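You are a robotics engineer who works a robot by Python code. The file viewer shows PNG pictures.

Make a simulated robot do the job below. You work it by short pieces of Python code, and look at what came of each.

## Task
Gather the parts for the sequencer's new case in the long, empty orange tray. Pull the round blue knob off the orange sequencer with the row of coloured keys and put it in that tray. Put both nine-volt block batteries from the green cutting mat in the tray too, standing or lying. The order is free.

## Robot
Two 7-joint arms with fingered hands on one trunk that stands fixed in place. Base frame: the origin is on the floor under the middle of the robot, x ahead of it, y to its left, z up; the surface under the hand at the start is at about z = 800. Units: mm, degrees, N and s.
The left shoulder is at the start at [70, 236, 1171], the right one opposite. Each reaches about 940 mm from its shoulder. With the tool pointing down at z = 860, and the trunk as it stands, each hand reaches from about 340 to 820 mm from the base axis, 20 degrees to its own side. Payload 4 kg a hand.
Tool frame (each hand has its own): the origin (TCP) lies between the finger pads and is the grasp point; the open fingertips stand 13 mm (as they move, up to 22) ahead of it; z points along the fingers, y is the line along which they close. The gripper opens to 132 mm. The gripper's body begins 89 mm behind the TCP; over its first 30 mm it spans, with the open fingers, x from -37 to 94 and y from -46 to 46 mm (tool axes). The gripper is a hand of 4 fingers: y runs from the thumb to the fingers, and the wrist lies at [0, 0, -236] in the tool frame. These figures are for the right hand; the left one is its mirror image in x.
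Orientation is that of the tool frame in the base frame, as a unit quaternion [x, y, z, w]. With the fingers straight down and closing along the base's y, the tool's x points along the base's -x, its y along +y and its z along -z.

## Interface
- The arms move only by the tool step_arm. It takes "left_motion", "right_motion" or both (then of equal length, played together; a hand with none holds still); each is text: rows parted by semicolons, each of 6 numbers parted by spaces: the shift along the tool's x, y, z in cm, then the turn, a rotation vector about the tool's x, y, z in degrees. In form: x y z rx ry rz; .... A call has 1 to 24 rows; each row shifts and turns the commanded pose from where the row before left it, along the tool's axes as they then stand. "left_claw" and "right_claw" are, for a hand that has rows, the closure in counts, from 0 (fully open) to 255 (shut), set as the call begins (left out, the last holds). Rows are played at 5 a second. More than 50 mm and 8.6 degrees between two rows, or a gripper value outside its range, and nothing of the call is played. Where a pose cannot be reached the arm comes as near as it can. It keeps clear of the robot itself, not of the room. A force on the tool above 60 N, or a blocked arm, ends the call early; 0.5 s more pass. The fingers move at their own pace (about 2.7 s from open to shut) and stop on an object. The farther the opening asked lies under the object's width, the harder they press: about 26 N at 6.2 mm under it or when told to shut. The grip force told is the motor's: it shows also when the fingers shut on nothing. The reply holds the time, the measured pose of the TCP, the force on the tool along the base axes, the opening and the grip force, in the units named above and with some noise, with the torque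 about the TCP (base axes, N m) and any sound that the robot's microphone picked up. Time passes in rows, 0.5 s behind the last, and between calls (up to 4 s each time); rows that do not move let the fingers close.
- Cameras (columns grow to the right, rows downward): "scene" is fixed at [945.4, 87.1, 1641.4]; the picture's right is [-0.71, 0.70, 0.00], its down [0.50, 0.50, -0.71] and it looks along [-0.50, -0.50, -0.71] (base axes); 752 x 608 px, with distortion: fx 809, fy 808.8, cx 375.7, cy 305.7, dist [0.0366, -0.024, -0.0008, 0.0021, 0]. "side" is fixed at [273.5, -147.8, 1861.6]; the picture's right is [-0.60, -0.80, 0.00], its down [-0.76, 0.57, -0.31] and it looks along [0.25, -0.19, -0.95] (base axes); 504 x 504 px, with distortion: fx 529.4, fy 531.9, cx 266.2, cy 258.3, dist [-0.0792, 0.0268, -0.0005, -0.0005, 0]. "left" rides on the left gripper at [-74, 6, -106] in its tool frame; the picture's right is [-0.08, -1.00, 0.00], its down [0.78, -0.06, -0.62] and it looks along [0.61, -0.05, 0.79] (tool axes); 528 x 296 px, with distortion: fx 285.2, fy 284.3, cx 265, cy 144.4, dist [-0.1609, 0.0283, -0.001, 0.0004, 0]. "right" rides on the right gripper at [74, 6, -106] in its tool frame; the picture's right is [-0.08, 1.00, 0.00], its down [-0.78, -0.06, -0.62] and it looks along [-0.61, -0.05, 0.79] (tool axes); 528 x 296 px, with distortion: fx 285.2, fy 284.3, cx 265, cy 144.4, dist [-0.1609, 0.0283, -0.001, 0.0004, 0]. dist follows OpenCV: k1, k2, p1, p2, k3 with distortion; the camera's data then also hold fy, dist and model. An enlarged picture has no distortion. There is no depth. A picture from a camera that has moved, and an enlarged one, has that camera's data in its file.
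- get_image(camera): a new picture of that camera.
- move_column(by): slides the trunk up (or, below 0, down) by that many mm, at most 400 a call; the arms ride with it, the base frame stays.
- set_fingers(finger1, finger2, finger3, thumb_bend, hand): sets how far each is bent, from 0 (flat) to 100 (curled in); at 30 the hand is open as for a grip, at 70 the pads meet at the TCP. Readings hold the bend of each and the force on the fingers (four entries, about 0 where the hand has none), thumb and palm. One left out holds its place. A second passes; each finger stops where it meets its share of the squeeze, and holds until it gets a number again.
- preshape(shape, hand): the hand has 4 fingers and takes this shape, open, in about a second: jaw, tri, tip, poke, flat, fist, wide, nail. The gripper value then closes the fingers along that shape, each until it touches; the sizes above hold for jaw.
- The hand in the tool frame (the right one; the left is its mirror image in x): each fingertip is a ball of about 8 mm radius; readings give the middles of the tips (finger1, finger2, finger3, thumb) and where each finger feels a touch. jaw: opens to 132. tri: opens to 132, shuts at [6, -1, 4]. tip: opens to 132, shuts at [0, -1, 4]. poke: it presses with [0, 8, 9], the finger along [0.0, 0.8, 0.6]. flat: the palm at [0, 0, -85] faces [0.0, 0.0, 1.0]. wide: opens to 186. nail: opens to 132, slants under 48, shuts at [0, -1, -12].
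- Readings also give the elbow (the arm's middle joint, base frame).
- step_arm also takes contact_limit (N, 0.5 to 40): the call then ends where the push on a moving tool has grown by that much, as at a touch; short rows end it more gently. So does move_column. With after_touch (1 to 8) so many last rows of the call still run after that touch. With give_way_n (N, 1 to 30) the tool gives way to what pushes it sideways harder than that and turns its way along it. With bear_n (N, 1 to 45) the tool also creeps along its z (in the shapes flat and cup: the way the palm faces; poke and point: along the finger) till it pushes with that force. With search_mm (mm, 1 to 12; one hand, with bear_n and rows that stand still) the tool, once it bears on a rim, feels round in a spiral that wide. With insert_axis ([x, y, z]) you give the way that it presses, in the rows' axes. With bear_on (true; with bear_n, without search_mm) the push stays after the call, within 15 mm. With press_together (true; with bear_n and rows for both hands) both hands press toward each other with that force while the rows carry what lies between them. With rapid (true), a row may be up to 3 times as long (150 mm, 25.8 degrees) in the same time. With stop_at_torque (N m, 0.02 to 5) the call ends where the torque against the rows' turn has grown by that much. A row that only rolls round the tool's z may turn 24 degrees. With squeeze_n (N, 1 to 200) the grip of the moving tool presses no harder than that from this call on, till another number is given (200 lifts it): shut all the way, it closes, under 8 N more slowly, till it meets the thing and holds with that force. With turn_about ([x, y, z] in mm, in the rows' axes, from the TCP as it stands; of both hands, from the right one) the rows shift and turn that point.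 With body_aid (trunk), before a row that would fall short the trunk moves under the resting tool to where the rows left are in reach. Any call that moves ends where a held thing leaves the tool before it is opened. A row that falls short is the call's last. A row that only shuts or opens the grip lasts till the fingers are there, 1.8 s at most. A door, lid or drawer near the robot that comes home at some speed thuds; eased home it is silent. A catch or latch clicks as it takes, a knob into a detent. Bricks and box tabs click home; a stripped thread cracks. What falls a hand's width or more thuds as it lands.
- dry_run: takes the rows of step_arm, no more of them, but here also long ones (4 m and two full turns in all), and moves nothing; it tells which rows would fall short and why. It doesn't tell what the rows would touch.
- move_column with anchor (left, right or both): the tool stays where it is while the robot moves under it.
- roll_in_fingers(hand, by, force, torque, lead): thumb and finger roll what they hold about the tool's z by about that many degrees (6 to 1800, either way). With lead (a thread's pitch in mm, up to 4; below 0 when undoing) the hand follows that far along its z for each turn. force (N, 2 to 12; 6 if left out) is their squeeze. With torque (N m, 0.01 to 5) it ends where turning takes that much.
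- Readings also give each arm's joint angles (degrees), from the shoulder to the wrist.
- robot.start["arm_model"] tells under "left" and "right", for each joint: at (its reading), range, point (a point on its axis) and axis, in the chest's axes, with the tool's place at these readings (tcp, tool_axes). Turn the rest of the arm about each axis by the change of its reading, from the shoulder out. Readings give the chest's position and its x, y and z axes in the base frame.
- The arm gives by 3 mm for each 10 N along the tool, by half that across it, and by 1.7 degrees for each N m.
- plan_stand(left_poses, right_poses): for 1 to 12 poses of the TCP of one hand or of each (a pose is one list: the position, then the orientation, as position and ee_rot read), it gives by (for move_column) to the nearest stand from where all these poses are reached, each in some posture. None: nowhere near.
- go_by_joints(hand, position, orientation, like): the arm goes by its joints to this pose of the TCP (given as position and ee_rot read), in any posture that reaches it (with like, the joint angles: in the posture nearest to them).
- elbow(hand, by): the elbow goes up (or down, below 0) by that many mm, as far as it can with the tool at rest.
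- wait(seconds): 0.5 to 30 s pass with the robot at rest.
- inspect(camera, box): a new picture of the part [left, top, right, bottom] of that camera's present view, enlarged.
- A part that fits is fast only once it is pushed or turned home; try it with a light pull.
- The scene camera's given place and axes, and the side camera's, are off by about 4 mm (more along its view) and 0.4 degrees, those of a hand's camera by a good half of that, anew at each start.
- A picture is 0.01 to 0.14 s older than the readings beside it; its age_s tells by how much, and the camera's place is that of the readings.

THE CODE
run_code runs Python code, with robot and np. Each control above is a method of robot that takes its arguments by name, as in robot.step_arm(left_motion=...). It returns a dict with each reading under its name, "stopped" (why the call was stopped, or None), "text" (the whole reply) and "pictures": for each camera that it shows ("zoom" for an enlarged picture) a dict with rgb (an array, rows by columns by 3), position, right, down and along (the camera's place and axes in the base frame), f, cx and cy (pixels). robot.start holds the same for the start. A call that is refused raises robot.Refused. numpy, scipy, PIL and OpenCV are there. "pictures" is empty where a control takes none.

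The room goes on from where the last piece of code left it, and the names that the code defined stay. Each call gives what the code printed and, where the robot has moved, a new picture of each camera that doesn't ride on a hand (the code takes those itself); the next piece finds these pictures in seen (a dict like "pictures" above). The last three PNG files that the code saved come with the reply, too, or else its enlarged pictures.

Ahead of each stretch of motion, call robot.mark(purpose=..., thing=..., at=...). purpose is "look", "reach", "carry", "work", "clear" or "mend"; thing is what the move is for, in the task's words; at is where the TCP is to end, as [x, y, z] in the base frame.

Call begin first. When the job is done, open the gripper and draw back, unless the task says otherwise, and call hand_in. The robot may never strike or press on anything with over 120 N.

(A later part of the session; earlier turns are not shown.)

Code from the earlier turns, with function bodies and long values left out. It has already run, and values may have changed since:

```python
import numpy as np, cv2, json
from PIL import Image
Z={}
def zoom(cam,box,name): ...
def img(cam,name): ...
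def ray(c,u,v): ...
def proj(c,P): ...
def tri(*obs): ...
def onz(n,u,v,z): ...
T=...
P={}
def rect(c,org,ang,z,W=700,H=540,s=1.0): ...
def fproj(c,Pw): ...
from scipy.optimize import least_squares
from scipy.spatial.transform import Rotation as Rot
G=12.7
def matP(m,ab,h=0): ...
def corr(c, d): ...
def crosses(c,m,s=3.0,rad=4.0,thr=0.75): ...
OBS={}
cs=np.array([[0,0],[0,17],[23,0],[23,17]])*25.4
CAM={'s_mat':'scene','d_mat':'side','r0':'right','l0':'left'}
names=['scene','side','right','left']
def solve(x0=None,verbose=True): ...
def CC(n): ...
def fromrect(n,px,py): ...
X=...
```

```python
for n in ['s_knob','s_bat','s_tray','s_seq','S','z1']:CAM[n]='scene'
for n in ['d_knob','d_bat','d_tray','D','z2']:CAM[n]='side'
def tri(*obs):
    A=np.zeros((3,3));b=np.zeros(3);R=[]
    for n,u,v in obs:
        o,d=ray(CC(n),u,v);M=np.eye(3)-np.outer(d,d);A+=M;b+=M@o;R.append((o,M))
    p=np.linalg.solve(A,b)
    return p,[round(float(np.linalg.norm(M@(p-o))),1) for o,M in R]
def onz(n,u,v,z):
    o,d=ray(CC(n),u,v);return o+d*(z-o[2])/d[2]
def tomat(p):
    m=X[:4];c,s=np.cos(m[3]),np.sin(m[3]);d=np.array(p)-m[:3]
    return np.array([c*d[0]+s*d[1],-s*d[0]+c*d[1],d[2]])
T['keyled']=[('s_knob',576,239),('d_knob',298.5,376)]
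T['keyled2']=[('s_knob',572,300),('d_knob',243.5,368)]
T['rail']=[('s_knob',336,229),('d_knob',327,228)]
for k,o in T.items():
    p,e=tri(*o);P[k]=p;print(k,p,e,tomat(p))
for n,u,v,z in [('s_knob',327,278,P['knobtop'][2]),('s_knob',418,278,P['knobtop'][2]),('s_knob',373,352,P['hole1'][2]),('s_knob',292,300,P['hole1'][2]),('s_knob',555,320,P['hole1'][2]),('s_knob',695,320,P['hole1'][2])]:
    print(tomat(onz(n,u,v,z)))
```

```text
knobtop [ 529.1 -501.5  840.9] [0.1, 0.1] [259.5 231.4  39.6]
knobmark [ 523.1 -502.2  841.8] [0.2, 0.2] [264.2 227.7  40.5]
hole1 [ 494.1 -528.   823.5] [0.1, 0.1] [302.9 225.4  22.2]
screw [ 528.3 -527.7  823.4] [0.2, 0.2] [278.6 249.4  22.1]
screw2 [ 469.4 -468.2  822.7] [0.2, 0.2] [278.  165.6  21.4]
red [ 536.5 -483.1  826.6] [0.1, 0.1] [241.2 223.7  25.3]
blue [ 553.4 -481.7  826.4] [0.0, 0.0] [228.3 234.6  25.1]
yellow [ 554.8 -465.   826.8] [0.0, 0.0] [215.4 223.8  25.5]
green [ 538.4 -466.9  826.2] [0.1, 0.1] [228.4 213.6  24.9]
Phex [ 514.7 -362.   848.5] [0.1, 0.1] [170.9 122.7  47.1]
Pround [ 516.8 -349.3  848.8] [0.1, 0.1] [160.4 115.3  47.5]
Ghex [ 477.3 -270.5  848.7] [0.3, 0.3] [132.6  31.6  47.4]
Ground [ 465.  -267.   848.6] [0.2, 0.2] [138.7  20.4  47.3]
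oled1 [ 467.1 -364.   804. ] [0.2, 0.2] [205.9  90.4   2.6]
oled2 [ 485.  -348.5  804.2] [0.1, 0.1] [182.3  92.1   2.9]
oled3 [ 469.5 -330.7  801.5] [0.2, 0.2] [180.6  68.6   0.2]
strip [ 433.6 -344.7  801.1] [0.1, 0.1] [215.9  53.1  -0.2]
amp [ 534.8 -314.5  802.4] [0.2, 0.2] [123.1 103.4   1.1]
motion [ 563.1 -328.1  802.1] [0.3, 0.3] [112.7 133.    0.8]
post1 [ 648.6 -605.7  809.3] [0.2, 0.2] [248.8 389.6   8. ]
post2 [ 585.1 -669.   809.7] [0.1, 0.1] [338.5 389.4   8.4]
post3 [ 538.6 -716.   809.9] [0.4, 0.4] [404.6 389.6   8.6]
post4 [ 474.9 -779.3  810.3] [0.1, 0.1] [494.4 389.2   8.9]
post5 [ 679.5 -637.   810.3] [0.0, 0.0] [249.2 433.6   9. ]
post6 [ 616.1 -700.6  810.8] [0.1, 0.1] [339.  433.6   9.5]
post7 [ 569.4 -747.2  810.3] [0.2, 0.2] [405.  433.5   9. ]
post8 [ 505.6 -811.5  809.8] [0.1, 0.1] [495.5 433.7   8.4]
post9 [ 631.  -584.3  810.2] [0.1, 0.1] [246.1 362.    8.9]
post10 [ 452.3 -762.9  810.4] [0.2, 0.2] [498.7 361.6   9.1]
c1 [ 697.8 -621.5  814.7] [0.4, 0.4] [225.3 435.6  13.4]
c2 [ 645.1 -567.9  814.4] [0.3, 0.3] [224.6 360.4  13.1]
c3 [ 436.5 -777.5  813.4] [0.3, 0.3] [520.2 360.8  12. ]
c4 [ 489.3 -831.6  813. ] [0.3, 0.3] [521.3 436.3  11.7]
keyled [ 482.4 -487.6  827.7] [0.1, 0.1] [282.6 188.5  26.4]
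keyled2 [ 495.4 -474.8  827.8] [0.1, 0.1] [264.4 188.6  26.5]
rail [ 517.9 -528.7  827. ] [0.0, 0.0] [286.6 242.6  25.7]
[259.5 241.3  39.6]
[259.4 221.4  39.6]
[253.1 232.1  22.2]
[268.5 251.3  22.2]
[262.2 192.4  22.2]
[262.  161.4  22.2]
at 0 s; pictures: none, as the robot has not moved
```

```python
def rectfit(pts):
    pts=np.array(pts)[:,:2];c=pts.mean(0)
    e1=(pts[1]-pts[0]+pts[2]-pts[3])/2;e2=(pts[3]-pts[0]+pts[2]-pts[1])/2
    return c,np.linalg.norm(e1).round(1),np.degrees(np.arctan2(e1[1],e1[0])).round(1),np.linalg.norm(e2).round(1),np.degrees(np.arctan2(e2[1],e2[0])).round(1)
for z in (845.5,846.5):
    print(rectfit([onz('d_bat',u,v,z) for u,v in [(217,129),(292,93),(315,137),(240,176)]]),rectfit([onz('s_bat',u,v,z) for u,v in [(104,191),(167,156),(240,236),(175,275)]]))
    print(rectfit([onz('d_bat',u,v,z) for u,v in [(87,370),(137,355),(168,433),(115,451)]]),rectfit([onz('s_bat',u,v,z) for u,v in [(541,317),(643,273),(691,332),(587,379)]]))
def Rtool(yaw,lean=0,roll=0):
    R0=np.diag([-1.,1,-1])
    return Rot.from_euler('z',yaw,degrees=True).as_matrix()@R0@Rot.from_euler('y',-lean,degrees=True).as_matrix()@Rot.from_euler('x',roll,degrees=True).as_matrix()
print(Rtool(0,15)[:,2]*10)
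def rowtxt(poses,p0,R0):
    out=[]
    for p,R in poses:
        t=R0.T@(np.array(p)-p0)/10;r=np.degrees(Rot.from_matrix(R0.T@R).as_rotvec())
        out.append(' '.join('%.4f'%v for v in np.r_[t,r]));p0,R0=np.array(p,float),R
    return '; '.join(out)
last=robot.start
cmd={'right':(np.array([298.2,-459.3,1095.1]),Rtool(0)),'left':(np.array([559.4,-14.9,1078.9]),Rtool(0))}
def M(a,b,h):return matP(X[:4],[a,b],h)[0]
def dry(poses,hand='right'):
    r=robot.dry_run(**{hand+'_motion':rowtxt(poses,*cmd[hand])});print(r['text']);return r
for lean in (0,12):
    dry([([471,-269,920],Rtool(-16,lean)),([471,-269,840],Rtool(-16,lean)),([471,-269,920],Rtool(-16,lean)),(M(450,392,120),Rtool(-45,lean)),(M(450,392,42),Rtool(-45,lean))])
for yaw in (45,-135):
    dry([(M(259.5,231.4,120),Rtool(yaw)),(M(259.5,231.4,40),Rtool(yaw)),(M(259.5,231.4,90),Rtool(yaw)),(M(293,395,90),Rtool(-45)),(M(293,395,18),Rtool(-45))])
```

```text
(array([ 515.5, -356.1]), np.float64(27.0), np.float64(-98.9), np.float64(16.8), np.float64(169.0)) (array([ 515.6, -355.4]), np.float64(16.9), np.float64(170.8), np.float64(26.9), np.float64(79.8))
(array([ 471.4, -268.9]), np.float64(16.8), np.float64(-108.3), np.float64(26.9), np.float64(163.8)) (array([ 470.9, -268.7]), np.float64(25.2), np.float64(162.5), np.float64(17.9), np.float64(74.3))
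(array([ 515.3, -355.9]), np.float64(27.0), np.float64(-98.9), np.float64(16.8), np.float64(169.0)) (array([ 516.2, -354.8]), np.float64(16.9), np.float64(170.8), np.float64(26.9), np.float64(79.8))
(array([ 471.2, -268.8]), np.float64(16.8), np.float64(-108.3), np.float64(26.8), np.float64(163.8)) (array([ 471.5, -268.3]), np.float64(25.1), np.float64(162.5), np.float64(17.9), np.float64(74.3))
[ 2.6  0.  -9.7]
right hand would fall short: row 5 (row 5: joint 1 at its end (1 is at the shoulder); short by 9.0 mm and 0.0 degrees; another posture of the arm reaches the last pose; with body_aid the robot looks for a place from which the rows are in reach)
right fingertips at the last pose, as now bent (base frame): [[543.0, -679.0, 839.0], [559.0, -695.0, 839.0], [576.0, -712.0, 839.0], [454.0, -801.0, 840.0]]
every row is in reach
right fingertips at the last pose, as now bent (base frame): [[544.0, -680.0, 835.0], [560.0, -696.0, 839.0], [576.0, -712.0, 844.0], [455.0, -802.0, 840.0]]
right hand would fall short: row 4, 5 (row 4: joint 1, 2 at its end (1 is at the shoulder); short by 7.0 mm and 4.0 degrees; another posture of the arm reaches the last pose; with body_aid the robot looks for a place from which the rows are in reach)
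right fingertips at the last pose, as now bent (base frame): [[656.0, -570.0, 815.0], [672.0, -586.0, 815.0], [689.0, -602.0, 815.0], [567.0, -692.0, 816.0]]
right hand would fall short: row 4, 5 (row 4: joint 1, 2 at its end (1 is at the shoulder); short by 7.0 mm and 4.0 degrees; another posture of the arm reaches the last pose; with body_aid the robot looks for a place from which the rows are in reach)
right fingertips at the last pose, as now bent (base frame): [[656.0, -570.0, 815.0], [672.0, -586.0, 815.0], [689.0, -602.0, 815.0], [567.0, -692.0, 816.0]]
at 0 s; pictures: scene, side
```

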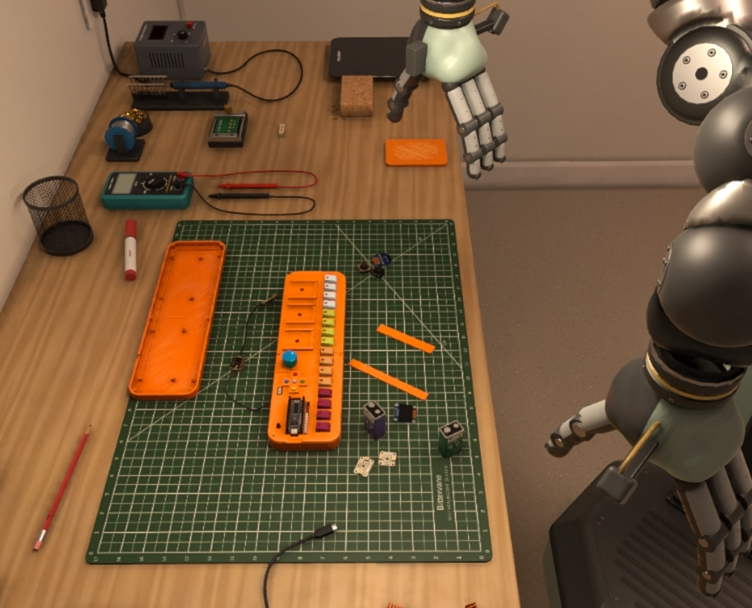

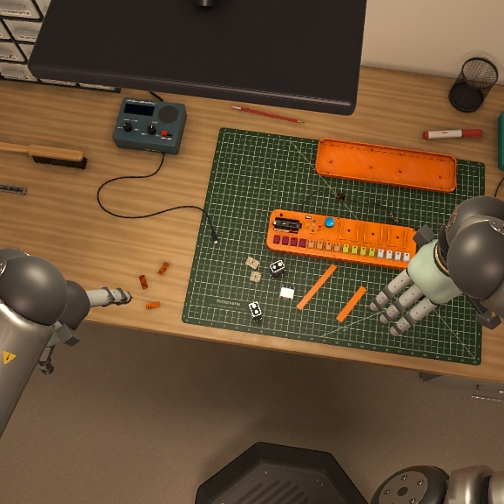

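```python
for z in (900,1000,1100,1200,1300):
    print(z,tomat(onz('D',355,113,z)),tomat(onz('D',366,5,z)),tomat(onz('D',32,78,z)))
print('cup',tomat(onz('D',468,97,800)),'marker',tomat(onz('D',425,135,810)),tomat(onz('D',482,132,810)))
AM=robot.start['arm_model']
chest_p=np.array(robot.start['chest position']);chest_R=np.array(robot.start['chest axes']).T
def fk(hand,q,dz=0,all=False):
    m=AM[hand];R=np.eye(3);t=np.zeros(3);pts=[]
    for i in range(7):
        ax=np.array(m['axis'][i]);ax=ax/np.linalg.norm(ax);pt=np.array(m['point'][i])
        pts.append(chest_R@(R@pt+t)+chest_p+[0,0,dz])
        Ri=Rot.from_rotvec(ax*np.radians(q[i]-m['at'][i])).as_matrix()
        t=R@(pt-Ri@pt)+t;R=R@Ri
    p=chest_R@(R@np.array(m['tcp'])+t)+chest_p+[0,0,dz];Rt=chest_R@R@np.array(m['tool_axes']).T
    return (p,Rt,pts) if all else (p,Rt)
def ik(hand,p,R,q0,dz=0,w=0.02):
    rg=np.array(AM[hand]['range'])
    def f(q):
        pp,RR=fk(hand,q,dz);return np.r_[pp-p,3*np.degrees(Rot.from_matrix(RR@R.T).as_rotvec()),w*(q-q0)]
    s=least_squares(f,np.clip(q0,rg[:,0]+3.1,rg[:,1]-3.1),bounds=(rg[:,0]+3,rg[:,1]-3))
    return s.x,np.linalg.norm(s.fun[:6])
def follow(hand,poses,q0,p0,R0,dz=0,n=6):
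    q=np.array(q0,float)
    for p,R in poses:
        rv=Rot.from_matrix(R0.T@R).as_rotvec()
        for k in range(1,n+1):
            q,e=ik(hand,p0+(np.array(p)-p0)*k/n,R0@Rot.from_rotvec(rv*k/n).as_matrix(),q,dz)
        print(np.array(p),q,round(e,1),'elbow',fk(hand,q,dz,True)[2][3]);p0,R0=np.array(p,float),R
    return q
print(fk('right',AM['right']['at']))
for lean in (12,20):
    print('lean',lean)
    follow('right',[([471,-269,840],Rtool(-17,lean)),(M(450,392,42),Rtool(-45,lean)),([515,-355,840],Rtool(-9,lean)),(M(371,392,42),Rtool(-45,lean)),(M(259.5,231.4,40),Rtool(45,lean)),(M(293,395,18),Rtool(-45,lean))],AM['right']['at'],*cmd['right'])
```

```text
900 [282.6 459.8  98.7] [282.6 755.2  98.7] [-425.6  449.4   98.7]
1000 [273.  391.1 198.7] [273.  655.6 198.7] [-361.2  381.8  198.7]
1100 [263.4 322.4 298.7] [263.4 556.  298.7] [-296.9  314.1  298.7]
1200 [253.8 253.6 398.7] [253.8 456.4 398.7] [-232.5  246.5  398.7]
1300 [244.2 184.9 498.7] [244.2 356.9 498.7] [-168.1  178.8  498.7]
cup [556.4 616.3  -1.3] marker [455.4 488.8   8.7] [586.9 518.1   8.7]
(array([ 295.9, -457.6, 1096.6]), array([[-1., -0.,  0.],
       [-0.,  1., -0.],
       [-0., -0., -1.]]))
lean 12
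[ 471 -269  840] [-48.8 144.   28.5 126.5 -45.6  -3.7  92.8] 0.0 elbow [ 306.9 -428.3 1340.5]
[ 508.2 -749.8  843.3] [-54.5 122.7   3.4  59.2 -37.   32.6  55.2] 0.0 elbow [ 242.7 -527.8 1254.6]
[ 515 -355  840] [-44.7 137.6  17.3 115.6 -38.8   3.1  67.8] 0.0 elbow [ 276.6 -463.7 1336.3]
[ 564.  -693.9  843.3] [-59.4 129.5   8.2  59.9 -36.8  32.2  63.2] 0.0 elbow [ 279.5 -501.5 1257.9]
[ 529.1 -501.5  841.3] [-41.5 136.   -7.4  93.4 -15.9  30.7  -1.6] 0.0 elbow [ 257.5 -480.7 1334.7]
[ 621.2 -640.8  819.3] [-63.  142.5  -5.2  63.5 -14.2  33.   87.9] 9.6 elbow [ 328.8 -450.  1266.9]
lean 20
[ 471 -269  840] [-50.  144.   29.3 131.7 -47.4 -16.   97.2] 0.0 elbow [ 310.3 -428.  1336.1]
[ 508.2 -749.8  843.3] [-44.9 116.9   2.4  69.9 -37.6  16.7  54. ] 0.0 elbow [ 204.7 -545.4 1260.6]
[ 515 -355  840] [-43.5 133.4  16.9 121.5 -37.9  -9.3  67.5] 0.0 elbow [ 261.3 -482.5 1327.5]
[ 564.  -693.9  843.3] [-52.8 124.6   8.8  70.6 -37.1  16.5  63.3] 0.0 elbow [ 249.8 -519.3 1267.5]
[ 529.1 -501.5  841.3] [-37.8 128.   -7.8  94.1 -14.3  29.9  -6.2] 0.0 elbow [ 224.1 -512.6 1317.9]
[ 621.2 -640.8  819.3] [-63.  135.3  10.4  66.4 -31.   19.4  75.3] 0.0 elbow [ 308.3 -476.5 1256.9]
at 0 s; pictures: none, as the robot has not moved
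```

```python
zoom('side',[0,0,400,200],'d_slab')
zoom('right',[130,180,400,296],'r_slab')
zoom('scene',[0,0,300,300],'s_slab')
```

```text
at 0 s; pictures: d_slab.png, r_slab.png, s_slab.png
```

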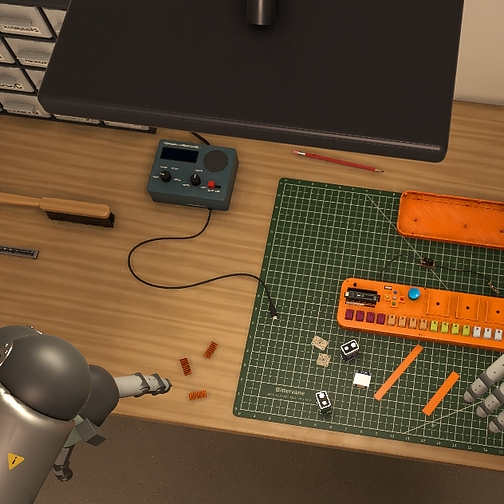

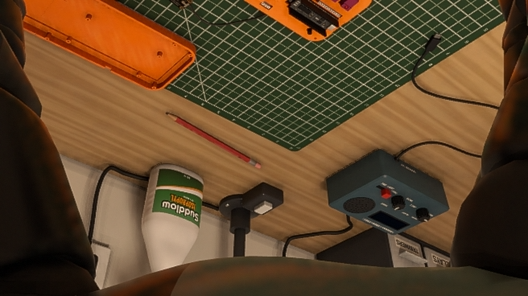

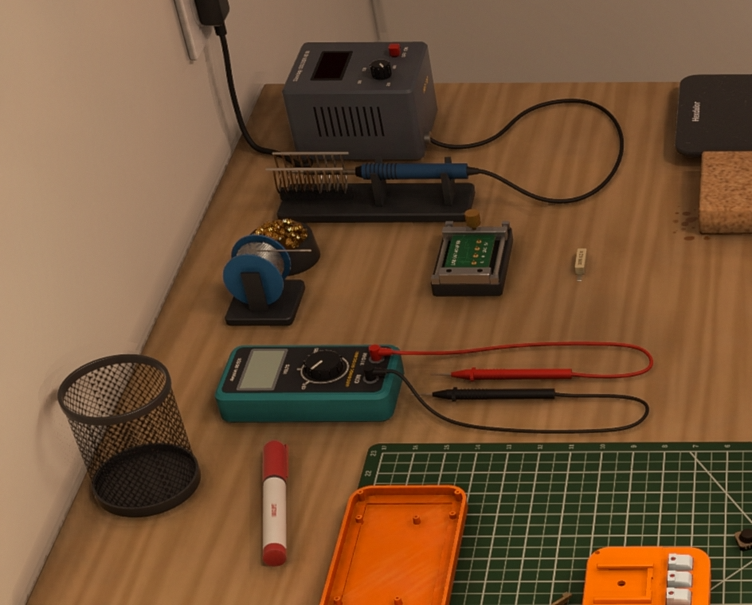

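```python
from scipy.interpolate import BSpline
def curve(ctrl,n=400):
    ctrl=np.array(ctrl,float);k=min(3,len(ctrl)-1);m=len(ctrl)
    t=np.r_[np.zeros(k),np.linspace(0,1,m-k+1),np.ones(k)]
    pts=BSpline(t,ctrl,k)(np.linspace(0,1,n));s=np.r_[0,np.cumsum(np.linalg.norm(np.diff(pts,axis=0),axis=1))]
    return pts,s
def plan(ctrl,R1,hand='right',vmax=42,wmax=7.5,turn=(0,1),nmin=3):
    p0,R0=cmd[hand];pts,s=curve([p0]+list(ctrl));rv=Rot.from_matrix(R0.T@R1).as_rotvec()
    for N in range(nmin,60):
        u=np.arange(N+1)/N;e=0.5-0.5*np.cos(np.pi*u);e=0.8*e+0.2*u
        Pp=np.stack([np.interp(e*s[-1],s,pts[:,i]) for i in range(3)],1)
        w=np.clip((u-turn[0])/(turn[1]-turn[0]),0,1);w=0.6*(0.5-0.5*np.cos(np.pi*w))+0.4*w
        if np.linalg.norm(np.diff(Pp,axis=0),axis=1).max()<=vmax and np.degrees(np.linalg.norm(rv))*np.diff(w).max()<=wmax:break
    return [(Pp[i],R0@Rot.from_rotvec(rv*w[i]).as_matrix()) for i in range(1,N+1)]
def meas(r,hand='right'):return np.array(r[hand+'_position']),Rot.from_quat(r[hand+'_ee_rot']).as_matrix()
def show(r,hand='right'):
    p,R=meas(r,hand)
    print('t',r['t'],'stopped',r['stopped'],'pos',p,'err',p-cmd[hand][0],'roterr',np.degrees(Rot.from_matrix(R@cmd[hand][1].T).as_rotvec()).round(2).tolist())
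    print('\n'.join(l for l in r['text'].split('\n') if not l.startswith(('left_' if hand=='right' else 'right_','chest','t:','trunk'))))
def go(poses,hand='right',claw=None,**kw):
    global last
    a={hand+'_motion':rowtxt(poses,*cmd[hand])}
    if claw is not None:a[hand+'_claw']=int(claw)
    r=robot.step_arm(**a,**kw);last=r
    cmd[hand]=(np.array(poses[-1][0],float),poses[-1][1])
    show(r,hand)
    if r['stopped']:cmd[hand]=meas(r,hand)
    return r
def claw(gap):return int(round(255*(1-gap/132)))
LEAN=15
Gc=np.array([471.2,-268.7]);Rg=Rtool(-17,LEAN)
gG=np.r_[Gc,X[2]+34]-Rg[:,2]*9
pre=gG-Rg[:,2]*60
ps=plan([pre-Rg[:,2]*110,pre],Rg)
print(len(ps),gG,pre)
d=dry(ps)
if 'every row' in d['text']:
    robot.mark(purpose='reach',thing='green nine-volt battery',at=gG.tolist())
    r=robot.preshape(shape='tip',hand='right');print(r['right_fingertips'],r['right_bend'])
    go(ps,claw=claw(46))
    img('right','r1');CAM['r1']='right'
```

```text
12 [ 469. -268.  844.] [ 454.1 -263.5  902. ]
every row is in reach
right fingertips at the last pose, as now bent (base frame): [[454.0, -185.0, 892.0], [475.0, -191.0, 898.0], [496.0, -198.0, 904.0], [432.0, -334.0, 899.0]]
[[22.8, 99.3, -10.3], [0.6, 74.5, 4.7], [-23.6, 99.6, -9.6], [-0.6, -75.6, 5.1]] [4.0, 30.0, 4.0, 25.0]
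t 4.5 stopped None pos [ 452.  -262.5  902.3] err [-2.1  1.   0.3] roterr [0.12, -0.0, 0.2]
right_position: [452.0, -262.5, 902.3]
right_ee_rot: [0.145, 0.981, -0.018, 0.129]
right_wrist_force: [-0.8, 0.8, 0.6]
right_wrist_torque: [-0.01, 0.01, 0.01]
right_finger_gap: 45.7
right_gripper_force: 0.1
right_shape: tip
right_bend: [1.0, 56.0, 1.0, 56.0]
right_finger forces: [0.1, 0.0, 0.0, 0.0, 0.1, 0.0]
right_fingertips: [[23.2, 101.4, -12.2], [-0.3, 31.1, 5.1], [-23.3, 101.6, -11.6], [-0.1, -32.6, 4.2]]
right_joint angles: [-42.9, 136.7, 39.1, 134.8, -59.1, -1.7, 97.1]
right_elbow: [271.9, -459.5, 1351.5]
right joints allow a turn about the tool's z of: [70.0, -270.0]
at 4 s; pictures: scene, side, r1.png
```

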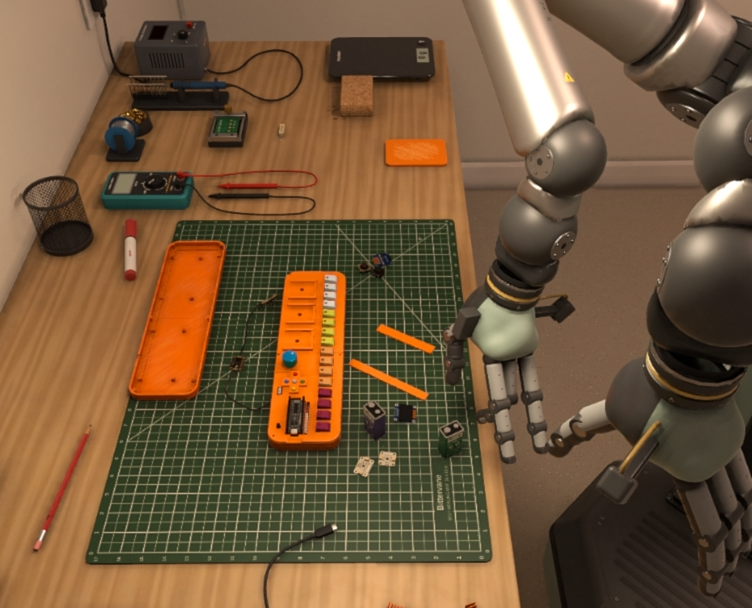

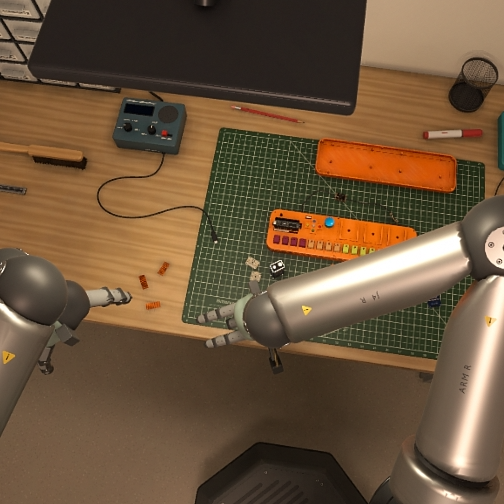

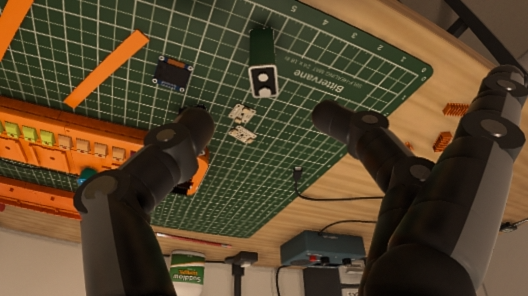

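```python
def addobs(n,rad=4.5,thr=0.65):
    global X
    for it in range(2):
        o,im=crosses(CC(n),X[:4],rad=rad if it==0 else 2.5,thr=thr)
        OBS[n]=o;X=solve(X,verbose=(it==1))
def here(n=4,hand='right'):
    ps=[];rs=[]
    for i in range(n):
        c=robot.get_image(camera=hand)['pictures'][hand];ps.append(c['position']);rs.append(np.stack([c['right'],c['down'],c['along']],1))
    return np.array(ps),rs
r=robot.get_image(camera='right');print(r.keys());print(r['text'])
pp,rr=here();print(pp, Z['r1']['position'])
p,R=meas(last);print(p+R@[74,6,-106])
Z['r1']=robot.get_image(camera='right')['pictures']['right']
addobs('r1')
for k in ['Ghex','Ground','Phex','Pround','knobtop']:
    P[k],e=tri(*T[k]);print(k,P[k],e,fproj(CC('r1'),P[k]))
zoom('right',[170,10,370,160],'r1z');CAM['r1z']='right'
def overlay(n,pts,out=None):
    im=Z[n]['rgb'].copy()
    for q in fproj(CC(n),np.array(pts)):cv2.drawMarker(im,(int(round(q[0])),int(round(q[1]))),(0,255,255),cv2.MARKER_CROSS,7,1)
    Image.fromarray(im).save((out or n)+'.png')
overlay('r1z',[P['Ghex'],P['Ground']]+[p+R@np.array(t) for t in last['right_fingertips']])
```

```text
dict_keys(['stopped', 'text', 'taken', 'pictures'])
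taken
[[ 361.2 -228.1  986.4]
 [ 361.2 -228.1  986.4]
 [ 361.2 -228.1  986.4]
 [ 361.2 -228.1  986.4]] [ 361.2 -228.1  986.4]
[ 359.  -228.3  985.6]
mat [ 551.2 -156.1  805.6] -134.95612261325292
scene [-8.49, 0.77, -6.75, 0.46, 0.18, 0.54]
side [0.94, -1.95, 1.76, 0.13, -0.03, -0.13]
right [-1.01, 3.8, -3.09, -0.27, 0.04, 0.07]
left [1.63, 1.27, -2.3, -0.16, 0.29, -0.0]
s_mat 925 0.13
d_mat 687 0.08
r0 770 0.14
l0 324 0.13
r1 318 0.14
Ghex [ 479.8 -272.2  852.8] [0.2, 0.2] [[264.2  90.8]]
Ground [ 467.6 -268.7  852.7] [0.2, 0.2] [[262.4  75.5]]
Phex [ 517.2 -363.7  852.6] [0.1, 0.1] [[179.6 152.5]]
Pround [ 519.3 -351.   852.9] [0.1, 0.1] [[193.6 150.9]]
knobtop [ 531.6 -503.2  845.1] [0.1, 0.1] [[ 85.8 181.8]]
at 4 s; pictures: r1z.png
```

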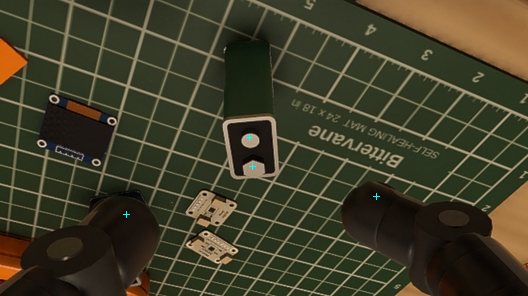

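```python
np.set_printoptions(precision=2,suppress=True,linewidth=160)
m0=np.r_[548.5,-154.4,801.3,np.radians(-134.93)]
def pnp(n,m):
    o=OBS[n]
    s=least_squares(lambda d:(fproj(corr(Z[n],d),matP(m,o[:,:2]))-o[:,2:]).ravel(),np.zeros(6),loss='soft_l1',f_scale=0.3)
    return s.x,np.median(np.abs(s.fun))
for n in ['r0','r1','l0']:
    d,e=pnp(n,m0);print(n,d,e,corr(Z[n],d)['position']-Z[n]['position'])
for n,rr in (('r0',robot.start),('r1',last)):
    p,R=meas(rr);c=Z[n]
    print(R.T@(c['position']-p),R.T@c['right'],R.T@c['down'],R.T@c['along'])
print(last['chest position'],last['chest axes'])
print(Z['r1']['right']*100,Z['r1']['along']*100)
d=robot.dry_run(right_motion='0 0 0 0 0 0');print(d['text'],d.keys())
p,R=cmd['right'];print([p+R@np.array(t) for t in last['right_fingertips']])
```

```text
r0 [ 0.89 -0.15 -1.25 -0.19  0.    0.07] 0.060929406697226796 [-0.82  0.96  0.9 ]
r1 [-0.44 -1.38 -2.95 -0.24  0.03  0.03] 0.07328028894989558 [-3.14  0.73  0.67]
l0 [ 0.46  0.61  1.79 -0.24  0.2  -0.12] 0.07002249458298593 [-1.55 -0.58 -1.03]
[  74.3     5.65 -106.25] [-0.08  1.   -0.  ] [-0.78 -0.06 -0.62] [-0.62 -0.05  0.79]
[  71.87    6.86 -106.25] [-0.08  1.    0.  ] [-0.79 -0.06 -0.62] [-0.61 -0.05  0.79]
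[4.1, -1.5, 1172.0] [[1.0, 0.0, -0.0034], [0.0, 1.0, 0.0013], [0.0034, -0.0013, 1.0]]
[36.06 93.24  2.21] [ 74.88 -27.53 -60.28]
every row is in reach
right fingertips at the last pose, as now bent (base frame): [[458.0, -157.0, 908.0], [463.0, -232.0, 898.0], [500.0, -170.0, 920.0], [444.0, -293.0, 899.0]] dict_keys(['stopped', 'text', 'every row is in reach', 'right fingertips at the last pose, as now bent (base frame)', 'pictures'])
[array([ 459.32, -159.03,  907.74]), array([ 464.75, -234.21,  897.11]), array([ 502.48, -172.02,  919.2 ]), array([ 445.72, -295.  ,  897.93])]
at 4 s; pictures: scene, side
```

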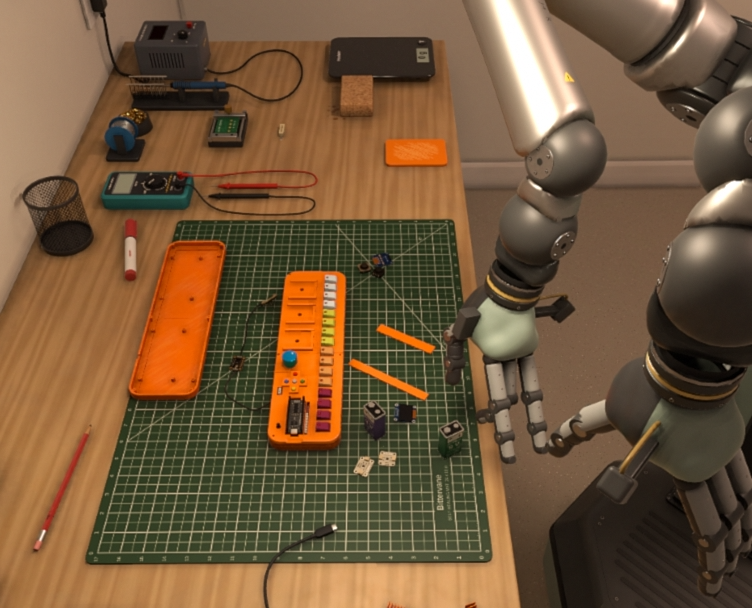

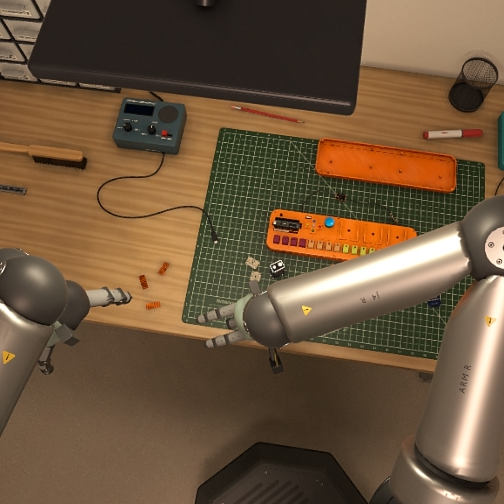

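```python
o1=OBS.pop('r1');X=solve(np.r_[m0,X[4:]],verbose=False);print(X[:4])
FIX={}
def fixcam(n,rad=4.5,thr=0.65):
    c=CC0(n)
    for it in range(3):
        o,_=crosses(c,X[:4],rad=rad if it==0 else 2.5,thr=thr)
        s=least_squares(lambda d:(fproj(corr(c,d),matP(X[:4],o[:,:2]))-o[:,2:]).ravel(),np.zeros(6),loss='soft_l1',f_scale=0.3)
        c=corr(c,s.x)
    FIX[n]=c;print(n,len(o),'res',np.median(np.abs(s.fun)).round(2),'shift',c['position']-Z[n]['position'])
    return c
def CC0(n):
    i=names.index(CAM[n]);return corr(Z[n],X[4+6*i:10+6*i])
def CC(n):return FIX[n] if n in FIX else CC0(n)
def likecam(nz,n):
    c=dict(Z[nz]);CAM[nz]=CAM[n]
    for k in ('position','right','down','along'):c[k]=CC(n)[k]
    FIX[nz]=c
def mount(n,r):
    p,R=meas(r);c=CC(n);return R.T@(c['position']-p),R.T@np.stack([c['right'],c['down'],c['along']],1)
fixcam('r1');fixcam('r0')
print(mount('r0',robot.start));print(mount('r1',last))
zoom('right',[150,50,380,180],'r1z');likecam('r1z','r1')
def circles(n,balls,pts=()):
    im=cv2.resize(Z[n]['rgb'],None,fx=2,fy=2,interpolation=cv2.INTER_CUBIC);c=CC(n)
    im=(255*(im/255.)**0.6).astype(np.uint8)
    for b,rad in balls:
        d=b-c['position'];d/=np.linalg.norm(d);e1=np.cross(d,[0,0,1.]);e1/=np.linalg.norm(e1);e2=np.cross(d,e1)
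        th=np.linspace(0,2*np.pi,40)[:,None]
        for q in fproj(c,b+rad*(np.cos(th)*e1+np.sin(th)*e2)):cv2.circle(im,(int(2*q[0]+1),int(2*q[1]+1)),1,(0,255,255),-1)
    for q in (fproj(c,np.array(pts)) if len(pts) else []):cv2.drawMarker(im,(int(2*q[0]+1),int(2*q[1]+1)),(255,0,0),cv2.MARKER_CROSS,9,1)
    Image.fromarray(im).save(n+'_o.png')
for k,o in T.items():P[k]=tri(*o)[0]
p,R=meas(last)
circles('r1z',[(p+R@np.array(t),8) for t in last['right_fingertips']],[P['Ghex'],P['Ground']])
```

```text
[ 548.54 -154.38  801.31   -2.36]
r1 316 res 0.07 shift [-3.1   0.77  0.68]
r0 724 res 0.06 shift [-0.81  1.02  0.91]
(array([  75.11,    6.67, -107.16]), array([[-0.08, -0.78, -0.62],
       [ 1.  , -0.06, -0.05],
       [-0.  , -0.62,  0.78]]))
(array([  74.78,    6.7 , -107.73]), array([[-0.08, -0.78, -0.62],
       [ 1.  , -0.06, -0.05],
       [-0.  , -0.62,  0.79]]))
at 4 s; pictures: r1z.png, r1z_o.png
```

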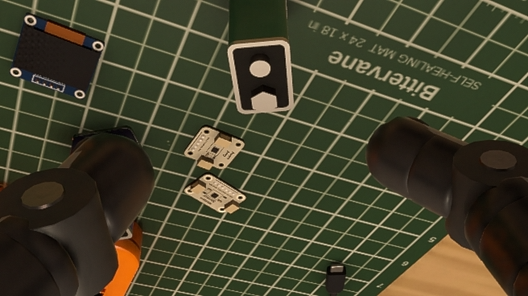

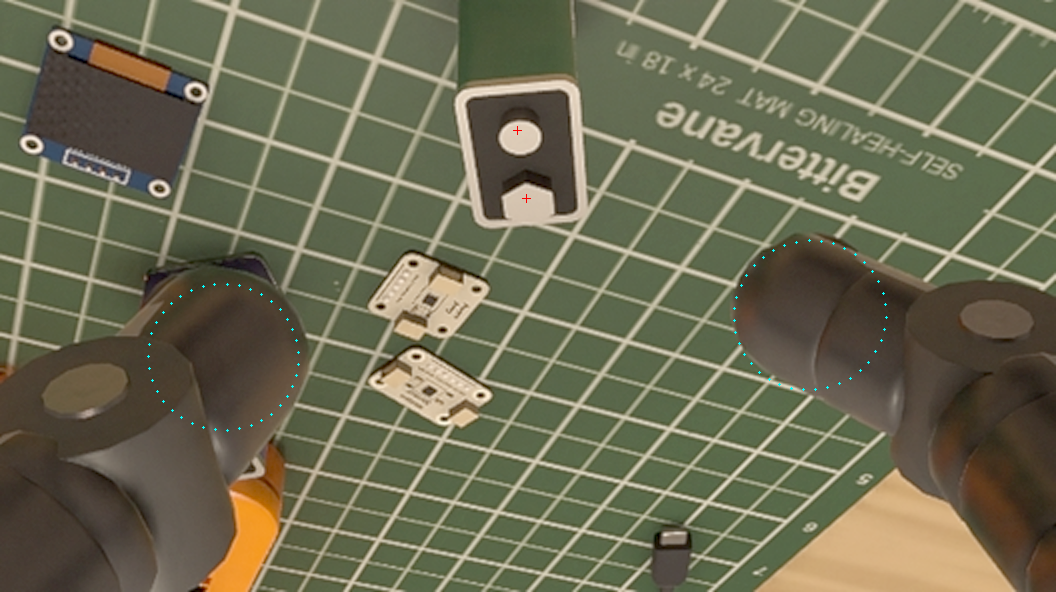

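```python
cmd['right']=(meas(last)[0],cmd['right'][1])
gG=np.r_[Gc,X[2]+33]-Rg[:,2]*5-Rg[:,1]*(-0.7)
robot.mark(purpose='reach',thing='green nine-volt battery',at=gG.tolist())
go(plan([gG],Rg,vmax=22))
err=meas(last)[0]-gG
if np.linalg.norm(err)<3:
    go([cmd['right']],claw=255,squeeze_n=12)
zoom('right',[150,50,380,180],'r2z');zoom('scene',[390,370,520,480],'s2')
```

```text
t 5.7 stopped None pos [ 470.  -266.7  838.6] err [-0.17  0.95 -0.54] roterr [0.03, 0.13, 0.18]
right_position: [470.0, -266.7, 838.6]
right_ee_rot: [0.145, 0.981, -0.019, 0.128]
right_wrist_force: [0.8, -1.2, -0.3]
right_wrist_torque: [-0.01, -0.02, 0.0]
right_finger_gap: 45.7
right_gripper_force: 0.1
right_shape: tip
right_bend: [1.0, 56.0, 1.0, 56.0]
right_finger forces: [0.0, 0.0, 0.0, 0.0, 0.0, 0.0]
right_fingertips: [[23.2, 101.4, -12.2], [-0.3, 31.1, 5.1], [-23.3, 101.6, -11.6], [-0.1, -32.6, 4.2]]
right_joint angles: [-53.2, 139.0, 36.0, 128.9, -53.2, -9.9, 93.4]
right_elbow: [303.1, -450.3, 1317.0]
right joints allow a turn about the tool's z of: [80.0, -260.0]
t 8.0 stopped None pos [ 470.  -266.7  839. ] err [-0.17  0.95 -0.14] roterr [0.12, -0.0, 0.2]
right_position: [470.0, -266.7, 839.0]
right_ee_rot: [0.145, 0.981, -0.018, 0.129]
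right_wrist_force: [0.1, 0.5, 0.6]
right_mean force: [0.06, 0.06, 0.06]
right_wrist_torque: [-0.01, -0.02, 0.03]
right_finger_gap: 0.0
right_gripper_force: 12.1
right_shape: tip
right_bend: [2.0, 71.0, 2.0, 70.0]
right_finger forces: [0.0, 0.0, 0.0, 0.0, 0.1, 0.0]
right_fingertips: [[23.0, 100.8, -10.2], [-0.4, 5.3, 4.9], [-23.5, 100.7, -11.3], [-0.3, -8.3, 3.0]]
right_joint angles: [-53.1, 139.0, 36.0, 128.9, -53.2, -9.9, 93.4]
right_elbow: [302.1, -451.1, 1315.5]
right joints allow a turn about the tool's z of: [80.0, -260.0]
at 8 s; pictures: scene, side, r2z.png, s2.png
```

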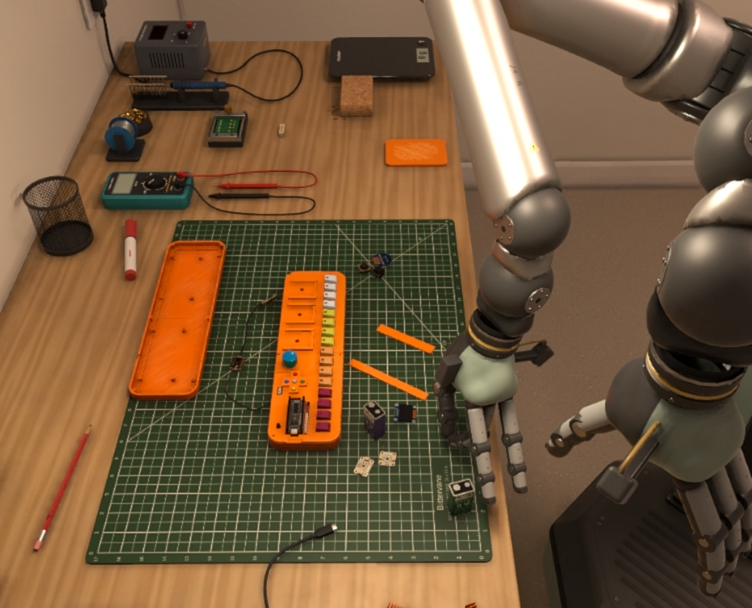

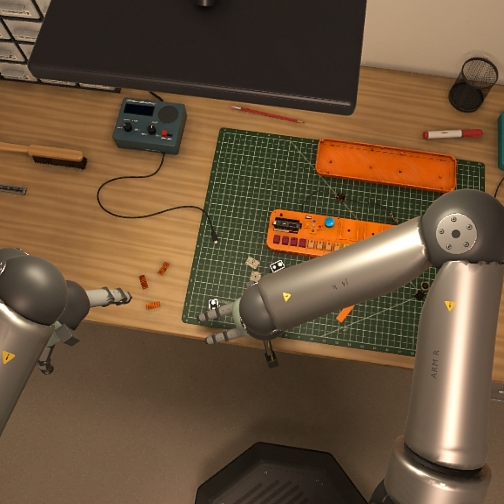

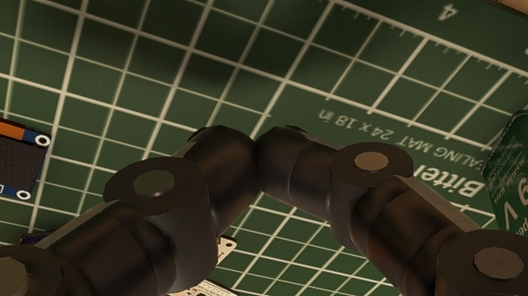

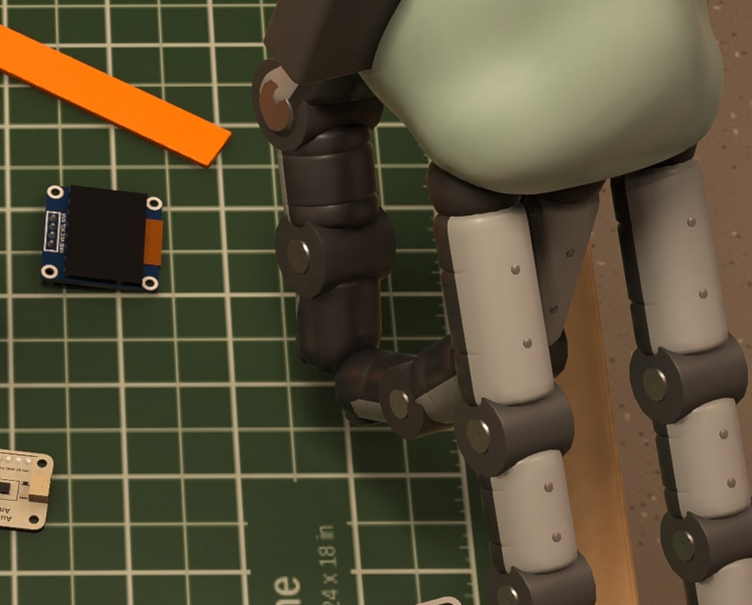

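```python
print(last['text'][-600:])
zoom('scene',[410,440,530,540],'s3');zoom('side',[175,265,255,345],'d3');img('right','r3')
CAM['s3']='scene';CAM['d3']='side';CAM['r3']='right'
```

```text
-0.01, -0.02, 0.03]
right_finger_gap: 0.0
right_gripper_force: 12.1
right_shape: tip
right_bend: [2.0, 71.0, 2.0, 70.0]
right_finger forces: [0.0, 0.0, 0.0, 0.0, 0.1, 0.0]
right_fingertips: [[23.0, 100.8, -10.2], [-0.4, 5.3, 4.9], [-23.5, 100.7, -11.3], [-0.3, -8.3, 3.0]]
right_joint angles: [-53.1, 139.0, 36.0, 128.9, -53.2, -9.9, 93.4]
right_elbow: [302.1, -451.1, 1315.5]
right joints allow a turn about the tool's z of: [80.0, -260.0]
trunk travel left (down, up): [-650.0, 290.0]
chest position: [4.4, -1.5, 1172.0]
chest axes: [[1.0, 0.0, -0.0036], [0.0, 1.0, 0.0013], [0.0036, -0.0013, 1.0]]
at 8 s; pictures: s3.png, d3.png, r3.png
```

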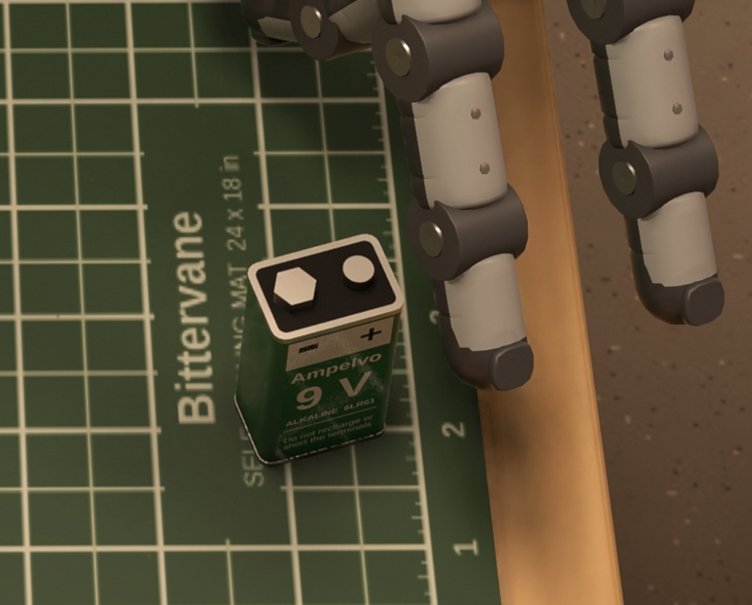

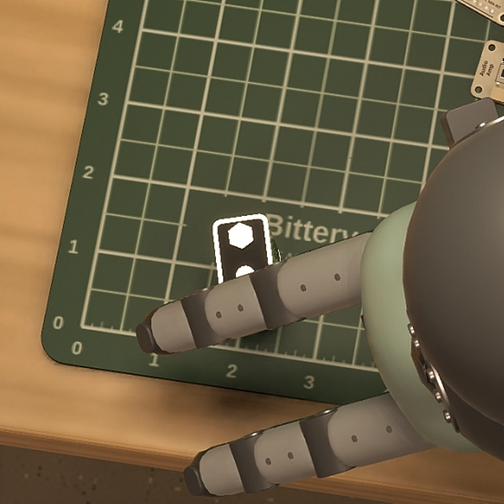

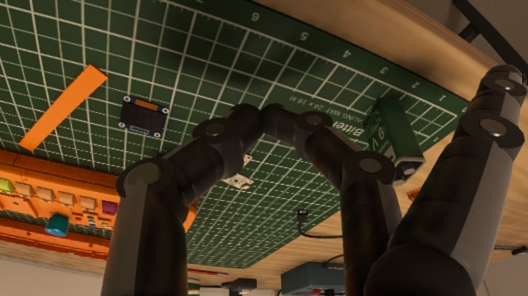

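```python
print(tri(('s3',295,285),('d3',240.5,235)));print(onz('s3',359,269,849.3),onz('s3',295,285,849.3))
for z in (845.5,846.5):print(rectfit([onz('s3',u,v,z) for u,v in [(245,268),(378,231),(408,310),(273,348)]]))
print(rectfit([onz('s3',u,v,801.5) for u,v in [(232,394),(358,360),(388,434),(258,469)]]))
print(onz('d3',212,217,846),onz('d3',269,211,846))
print(last['left_position'],last['left_elbow'],last['left_fingertips'])
zoom('scene',[345,380,475,470],'s_bat2');CAM['s_bat2']='scene'
circles('s_bat2',[],[P['Phex'],P['Pround']])
```

```text
(array([ 530.15, -209.98,  848.88]), [0.2, 0.2])
[ 519.24 -203.38  849.3 ] [ 530.32 -209.61  849.3 ]
(array([ 524.83, -206.33]), np.float64(27.0), np.float64(152.3), np.float64(17.8), np.float64(58.4))
(array([ 525.37, -205.96]), np.float64(27.0), np.float64(152.3), np.float64(17.8), np.float64(58.4))
(array([ 524.93, -206.52]), np.float64(26.5), np.float64(151.4), np.float64(17.0), np.float64(59.4))
[ 541.03 -206.46  846.  ] [ 532.   -221.91  846.  ]
[559.4, -14.7, 1079.2] [344.1, 197.9, 1377.1] [[-22.6, 73.9, 5.1], [-0.1, 73.5, 5.2], [22.6, 73.7, 5.3], [-0.5, -76.3, 3.7]]
at 8 s; pictures: s_bat2.png, s_bat2_o.png
```

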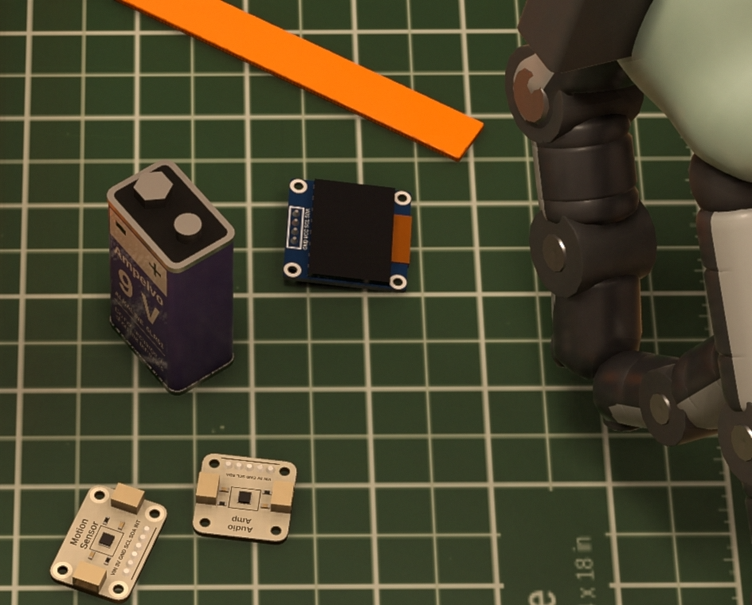

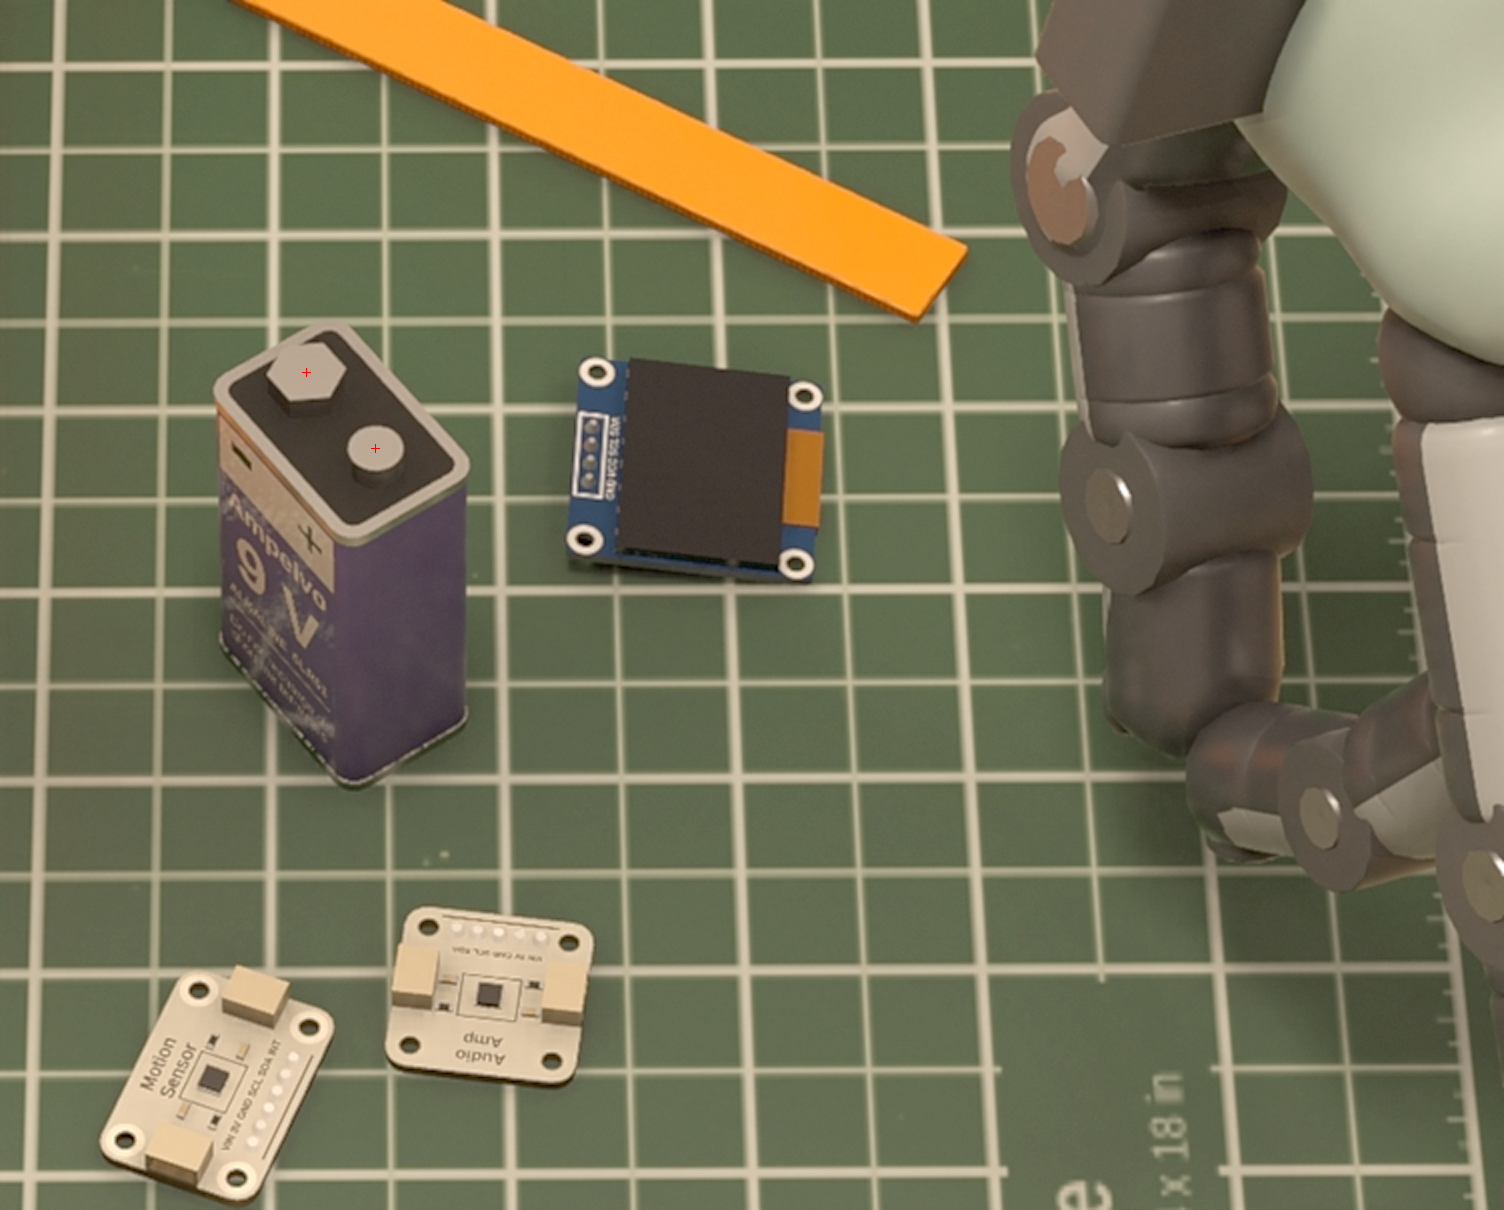

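```python
Gc=np.array([524.9,-206.4]);Rg=Rtool(-30,LEAN)
cmd['right']=(meas(last)[0],cmd['right'][1])
p0,R0=cmd['right']
gG=np.r_[Gc,X[2]+33]-Rg[:,2]*5+Rg[:,1]*0.7
ps=plan([p0+[-5,0,40],p0+[0,8,62],gG-Rg[:,2]*66,gG-Rg[:,2]*42,gG],Rg,vmax=24,turn=(0.2,0.7))
print(np.array([p for p,_ in ps]))
d=robot.dry_run(right_motion=rowtxt(ps,*cmd['right']));print(d['text'])
if 'every row' in d['text']:
    robot.mark(purpose='mend',thing='green nine-volt battery',at=gG.tolist())
    go(ps,claw=claw(46))
    zoom('right',[150,50,380,180],'r4z');zoom('scene',[410,440,530,540],'s4')
```

```text
[[ 469.26 -266.67  845.16]
 [ 468.1  -266.34  856.92]
 [ 467.43 -264.69  873.55]
 [ 471.32 -256.73  891.58]
 [ 482.73 -238.67  899.42]
 [ 495.86 -218.87  900.09]
 [ 508.94 -202.77  891.68]
 [ 516.03 -201.13  872.71]
 [ 520.06 -202.86  856.55]
 [ 522.74 -204.34  845.14]
 [ 524.13 -205.15  839.14]]
right hand would fall short: row 10 (row 10: joint 1, 2 at its end (1 is at the shoulder); short by 12.0 mm and 0.0 degrees; another posture of the arm reaches the last pose; with body_aid the robot looks for a place from which the rows are in reach)
right fingertips at the last pose, as now bent (base frame): [[553.0, -105.0, 844.0], [528.0, -201.0, 835.0], [591.0, -127.0, 856.0], [521.0, -212.0, 837.0]]
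at 8 s; pictures: scene, side
```

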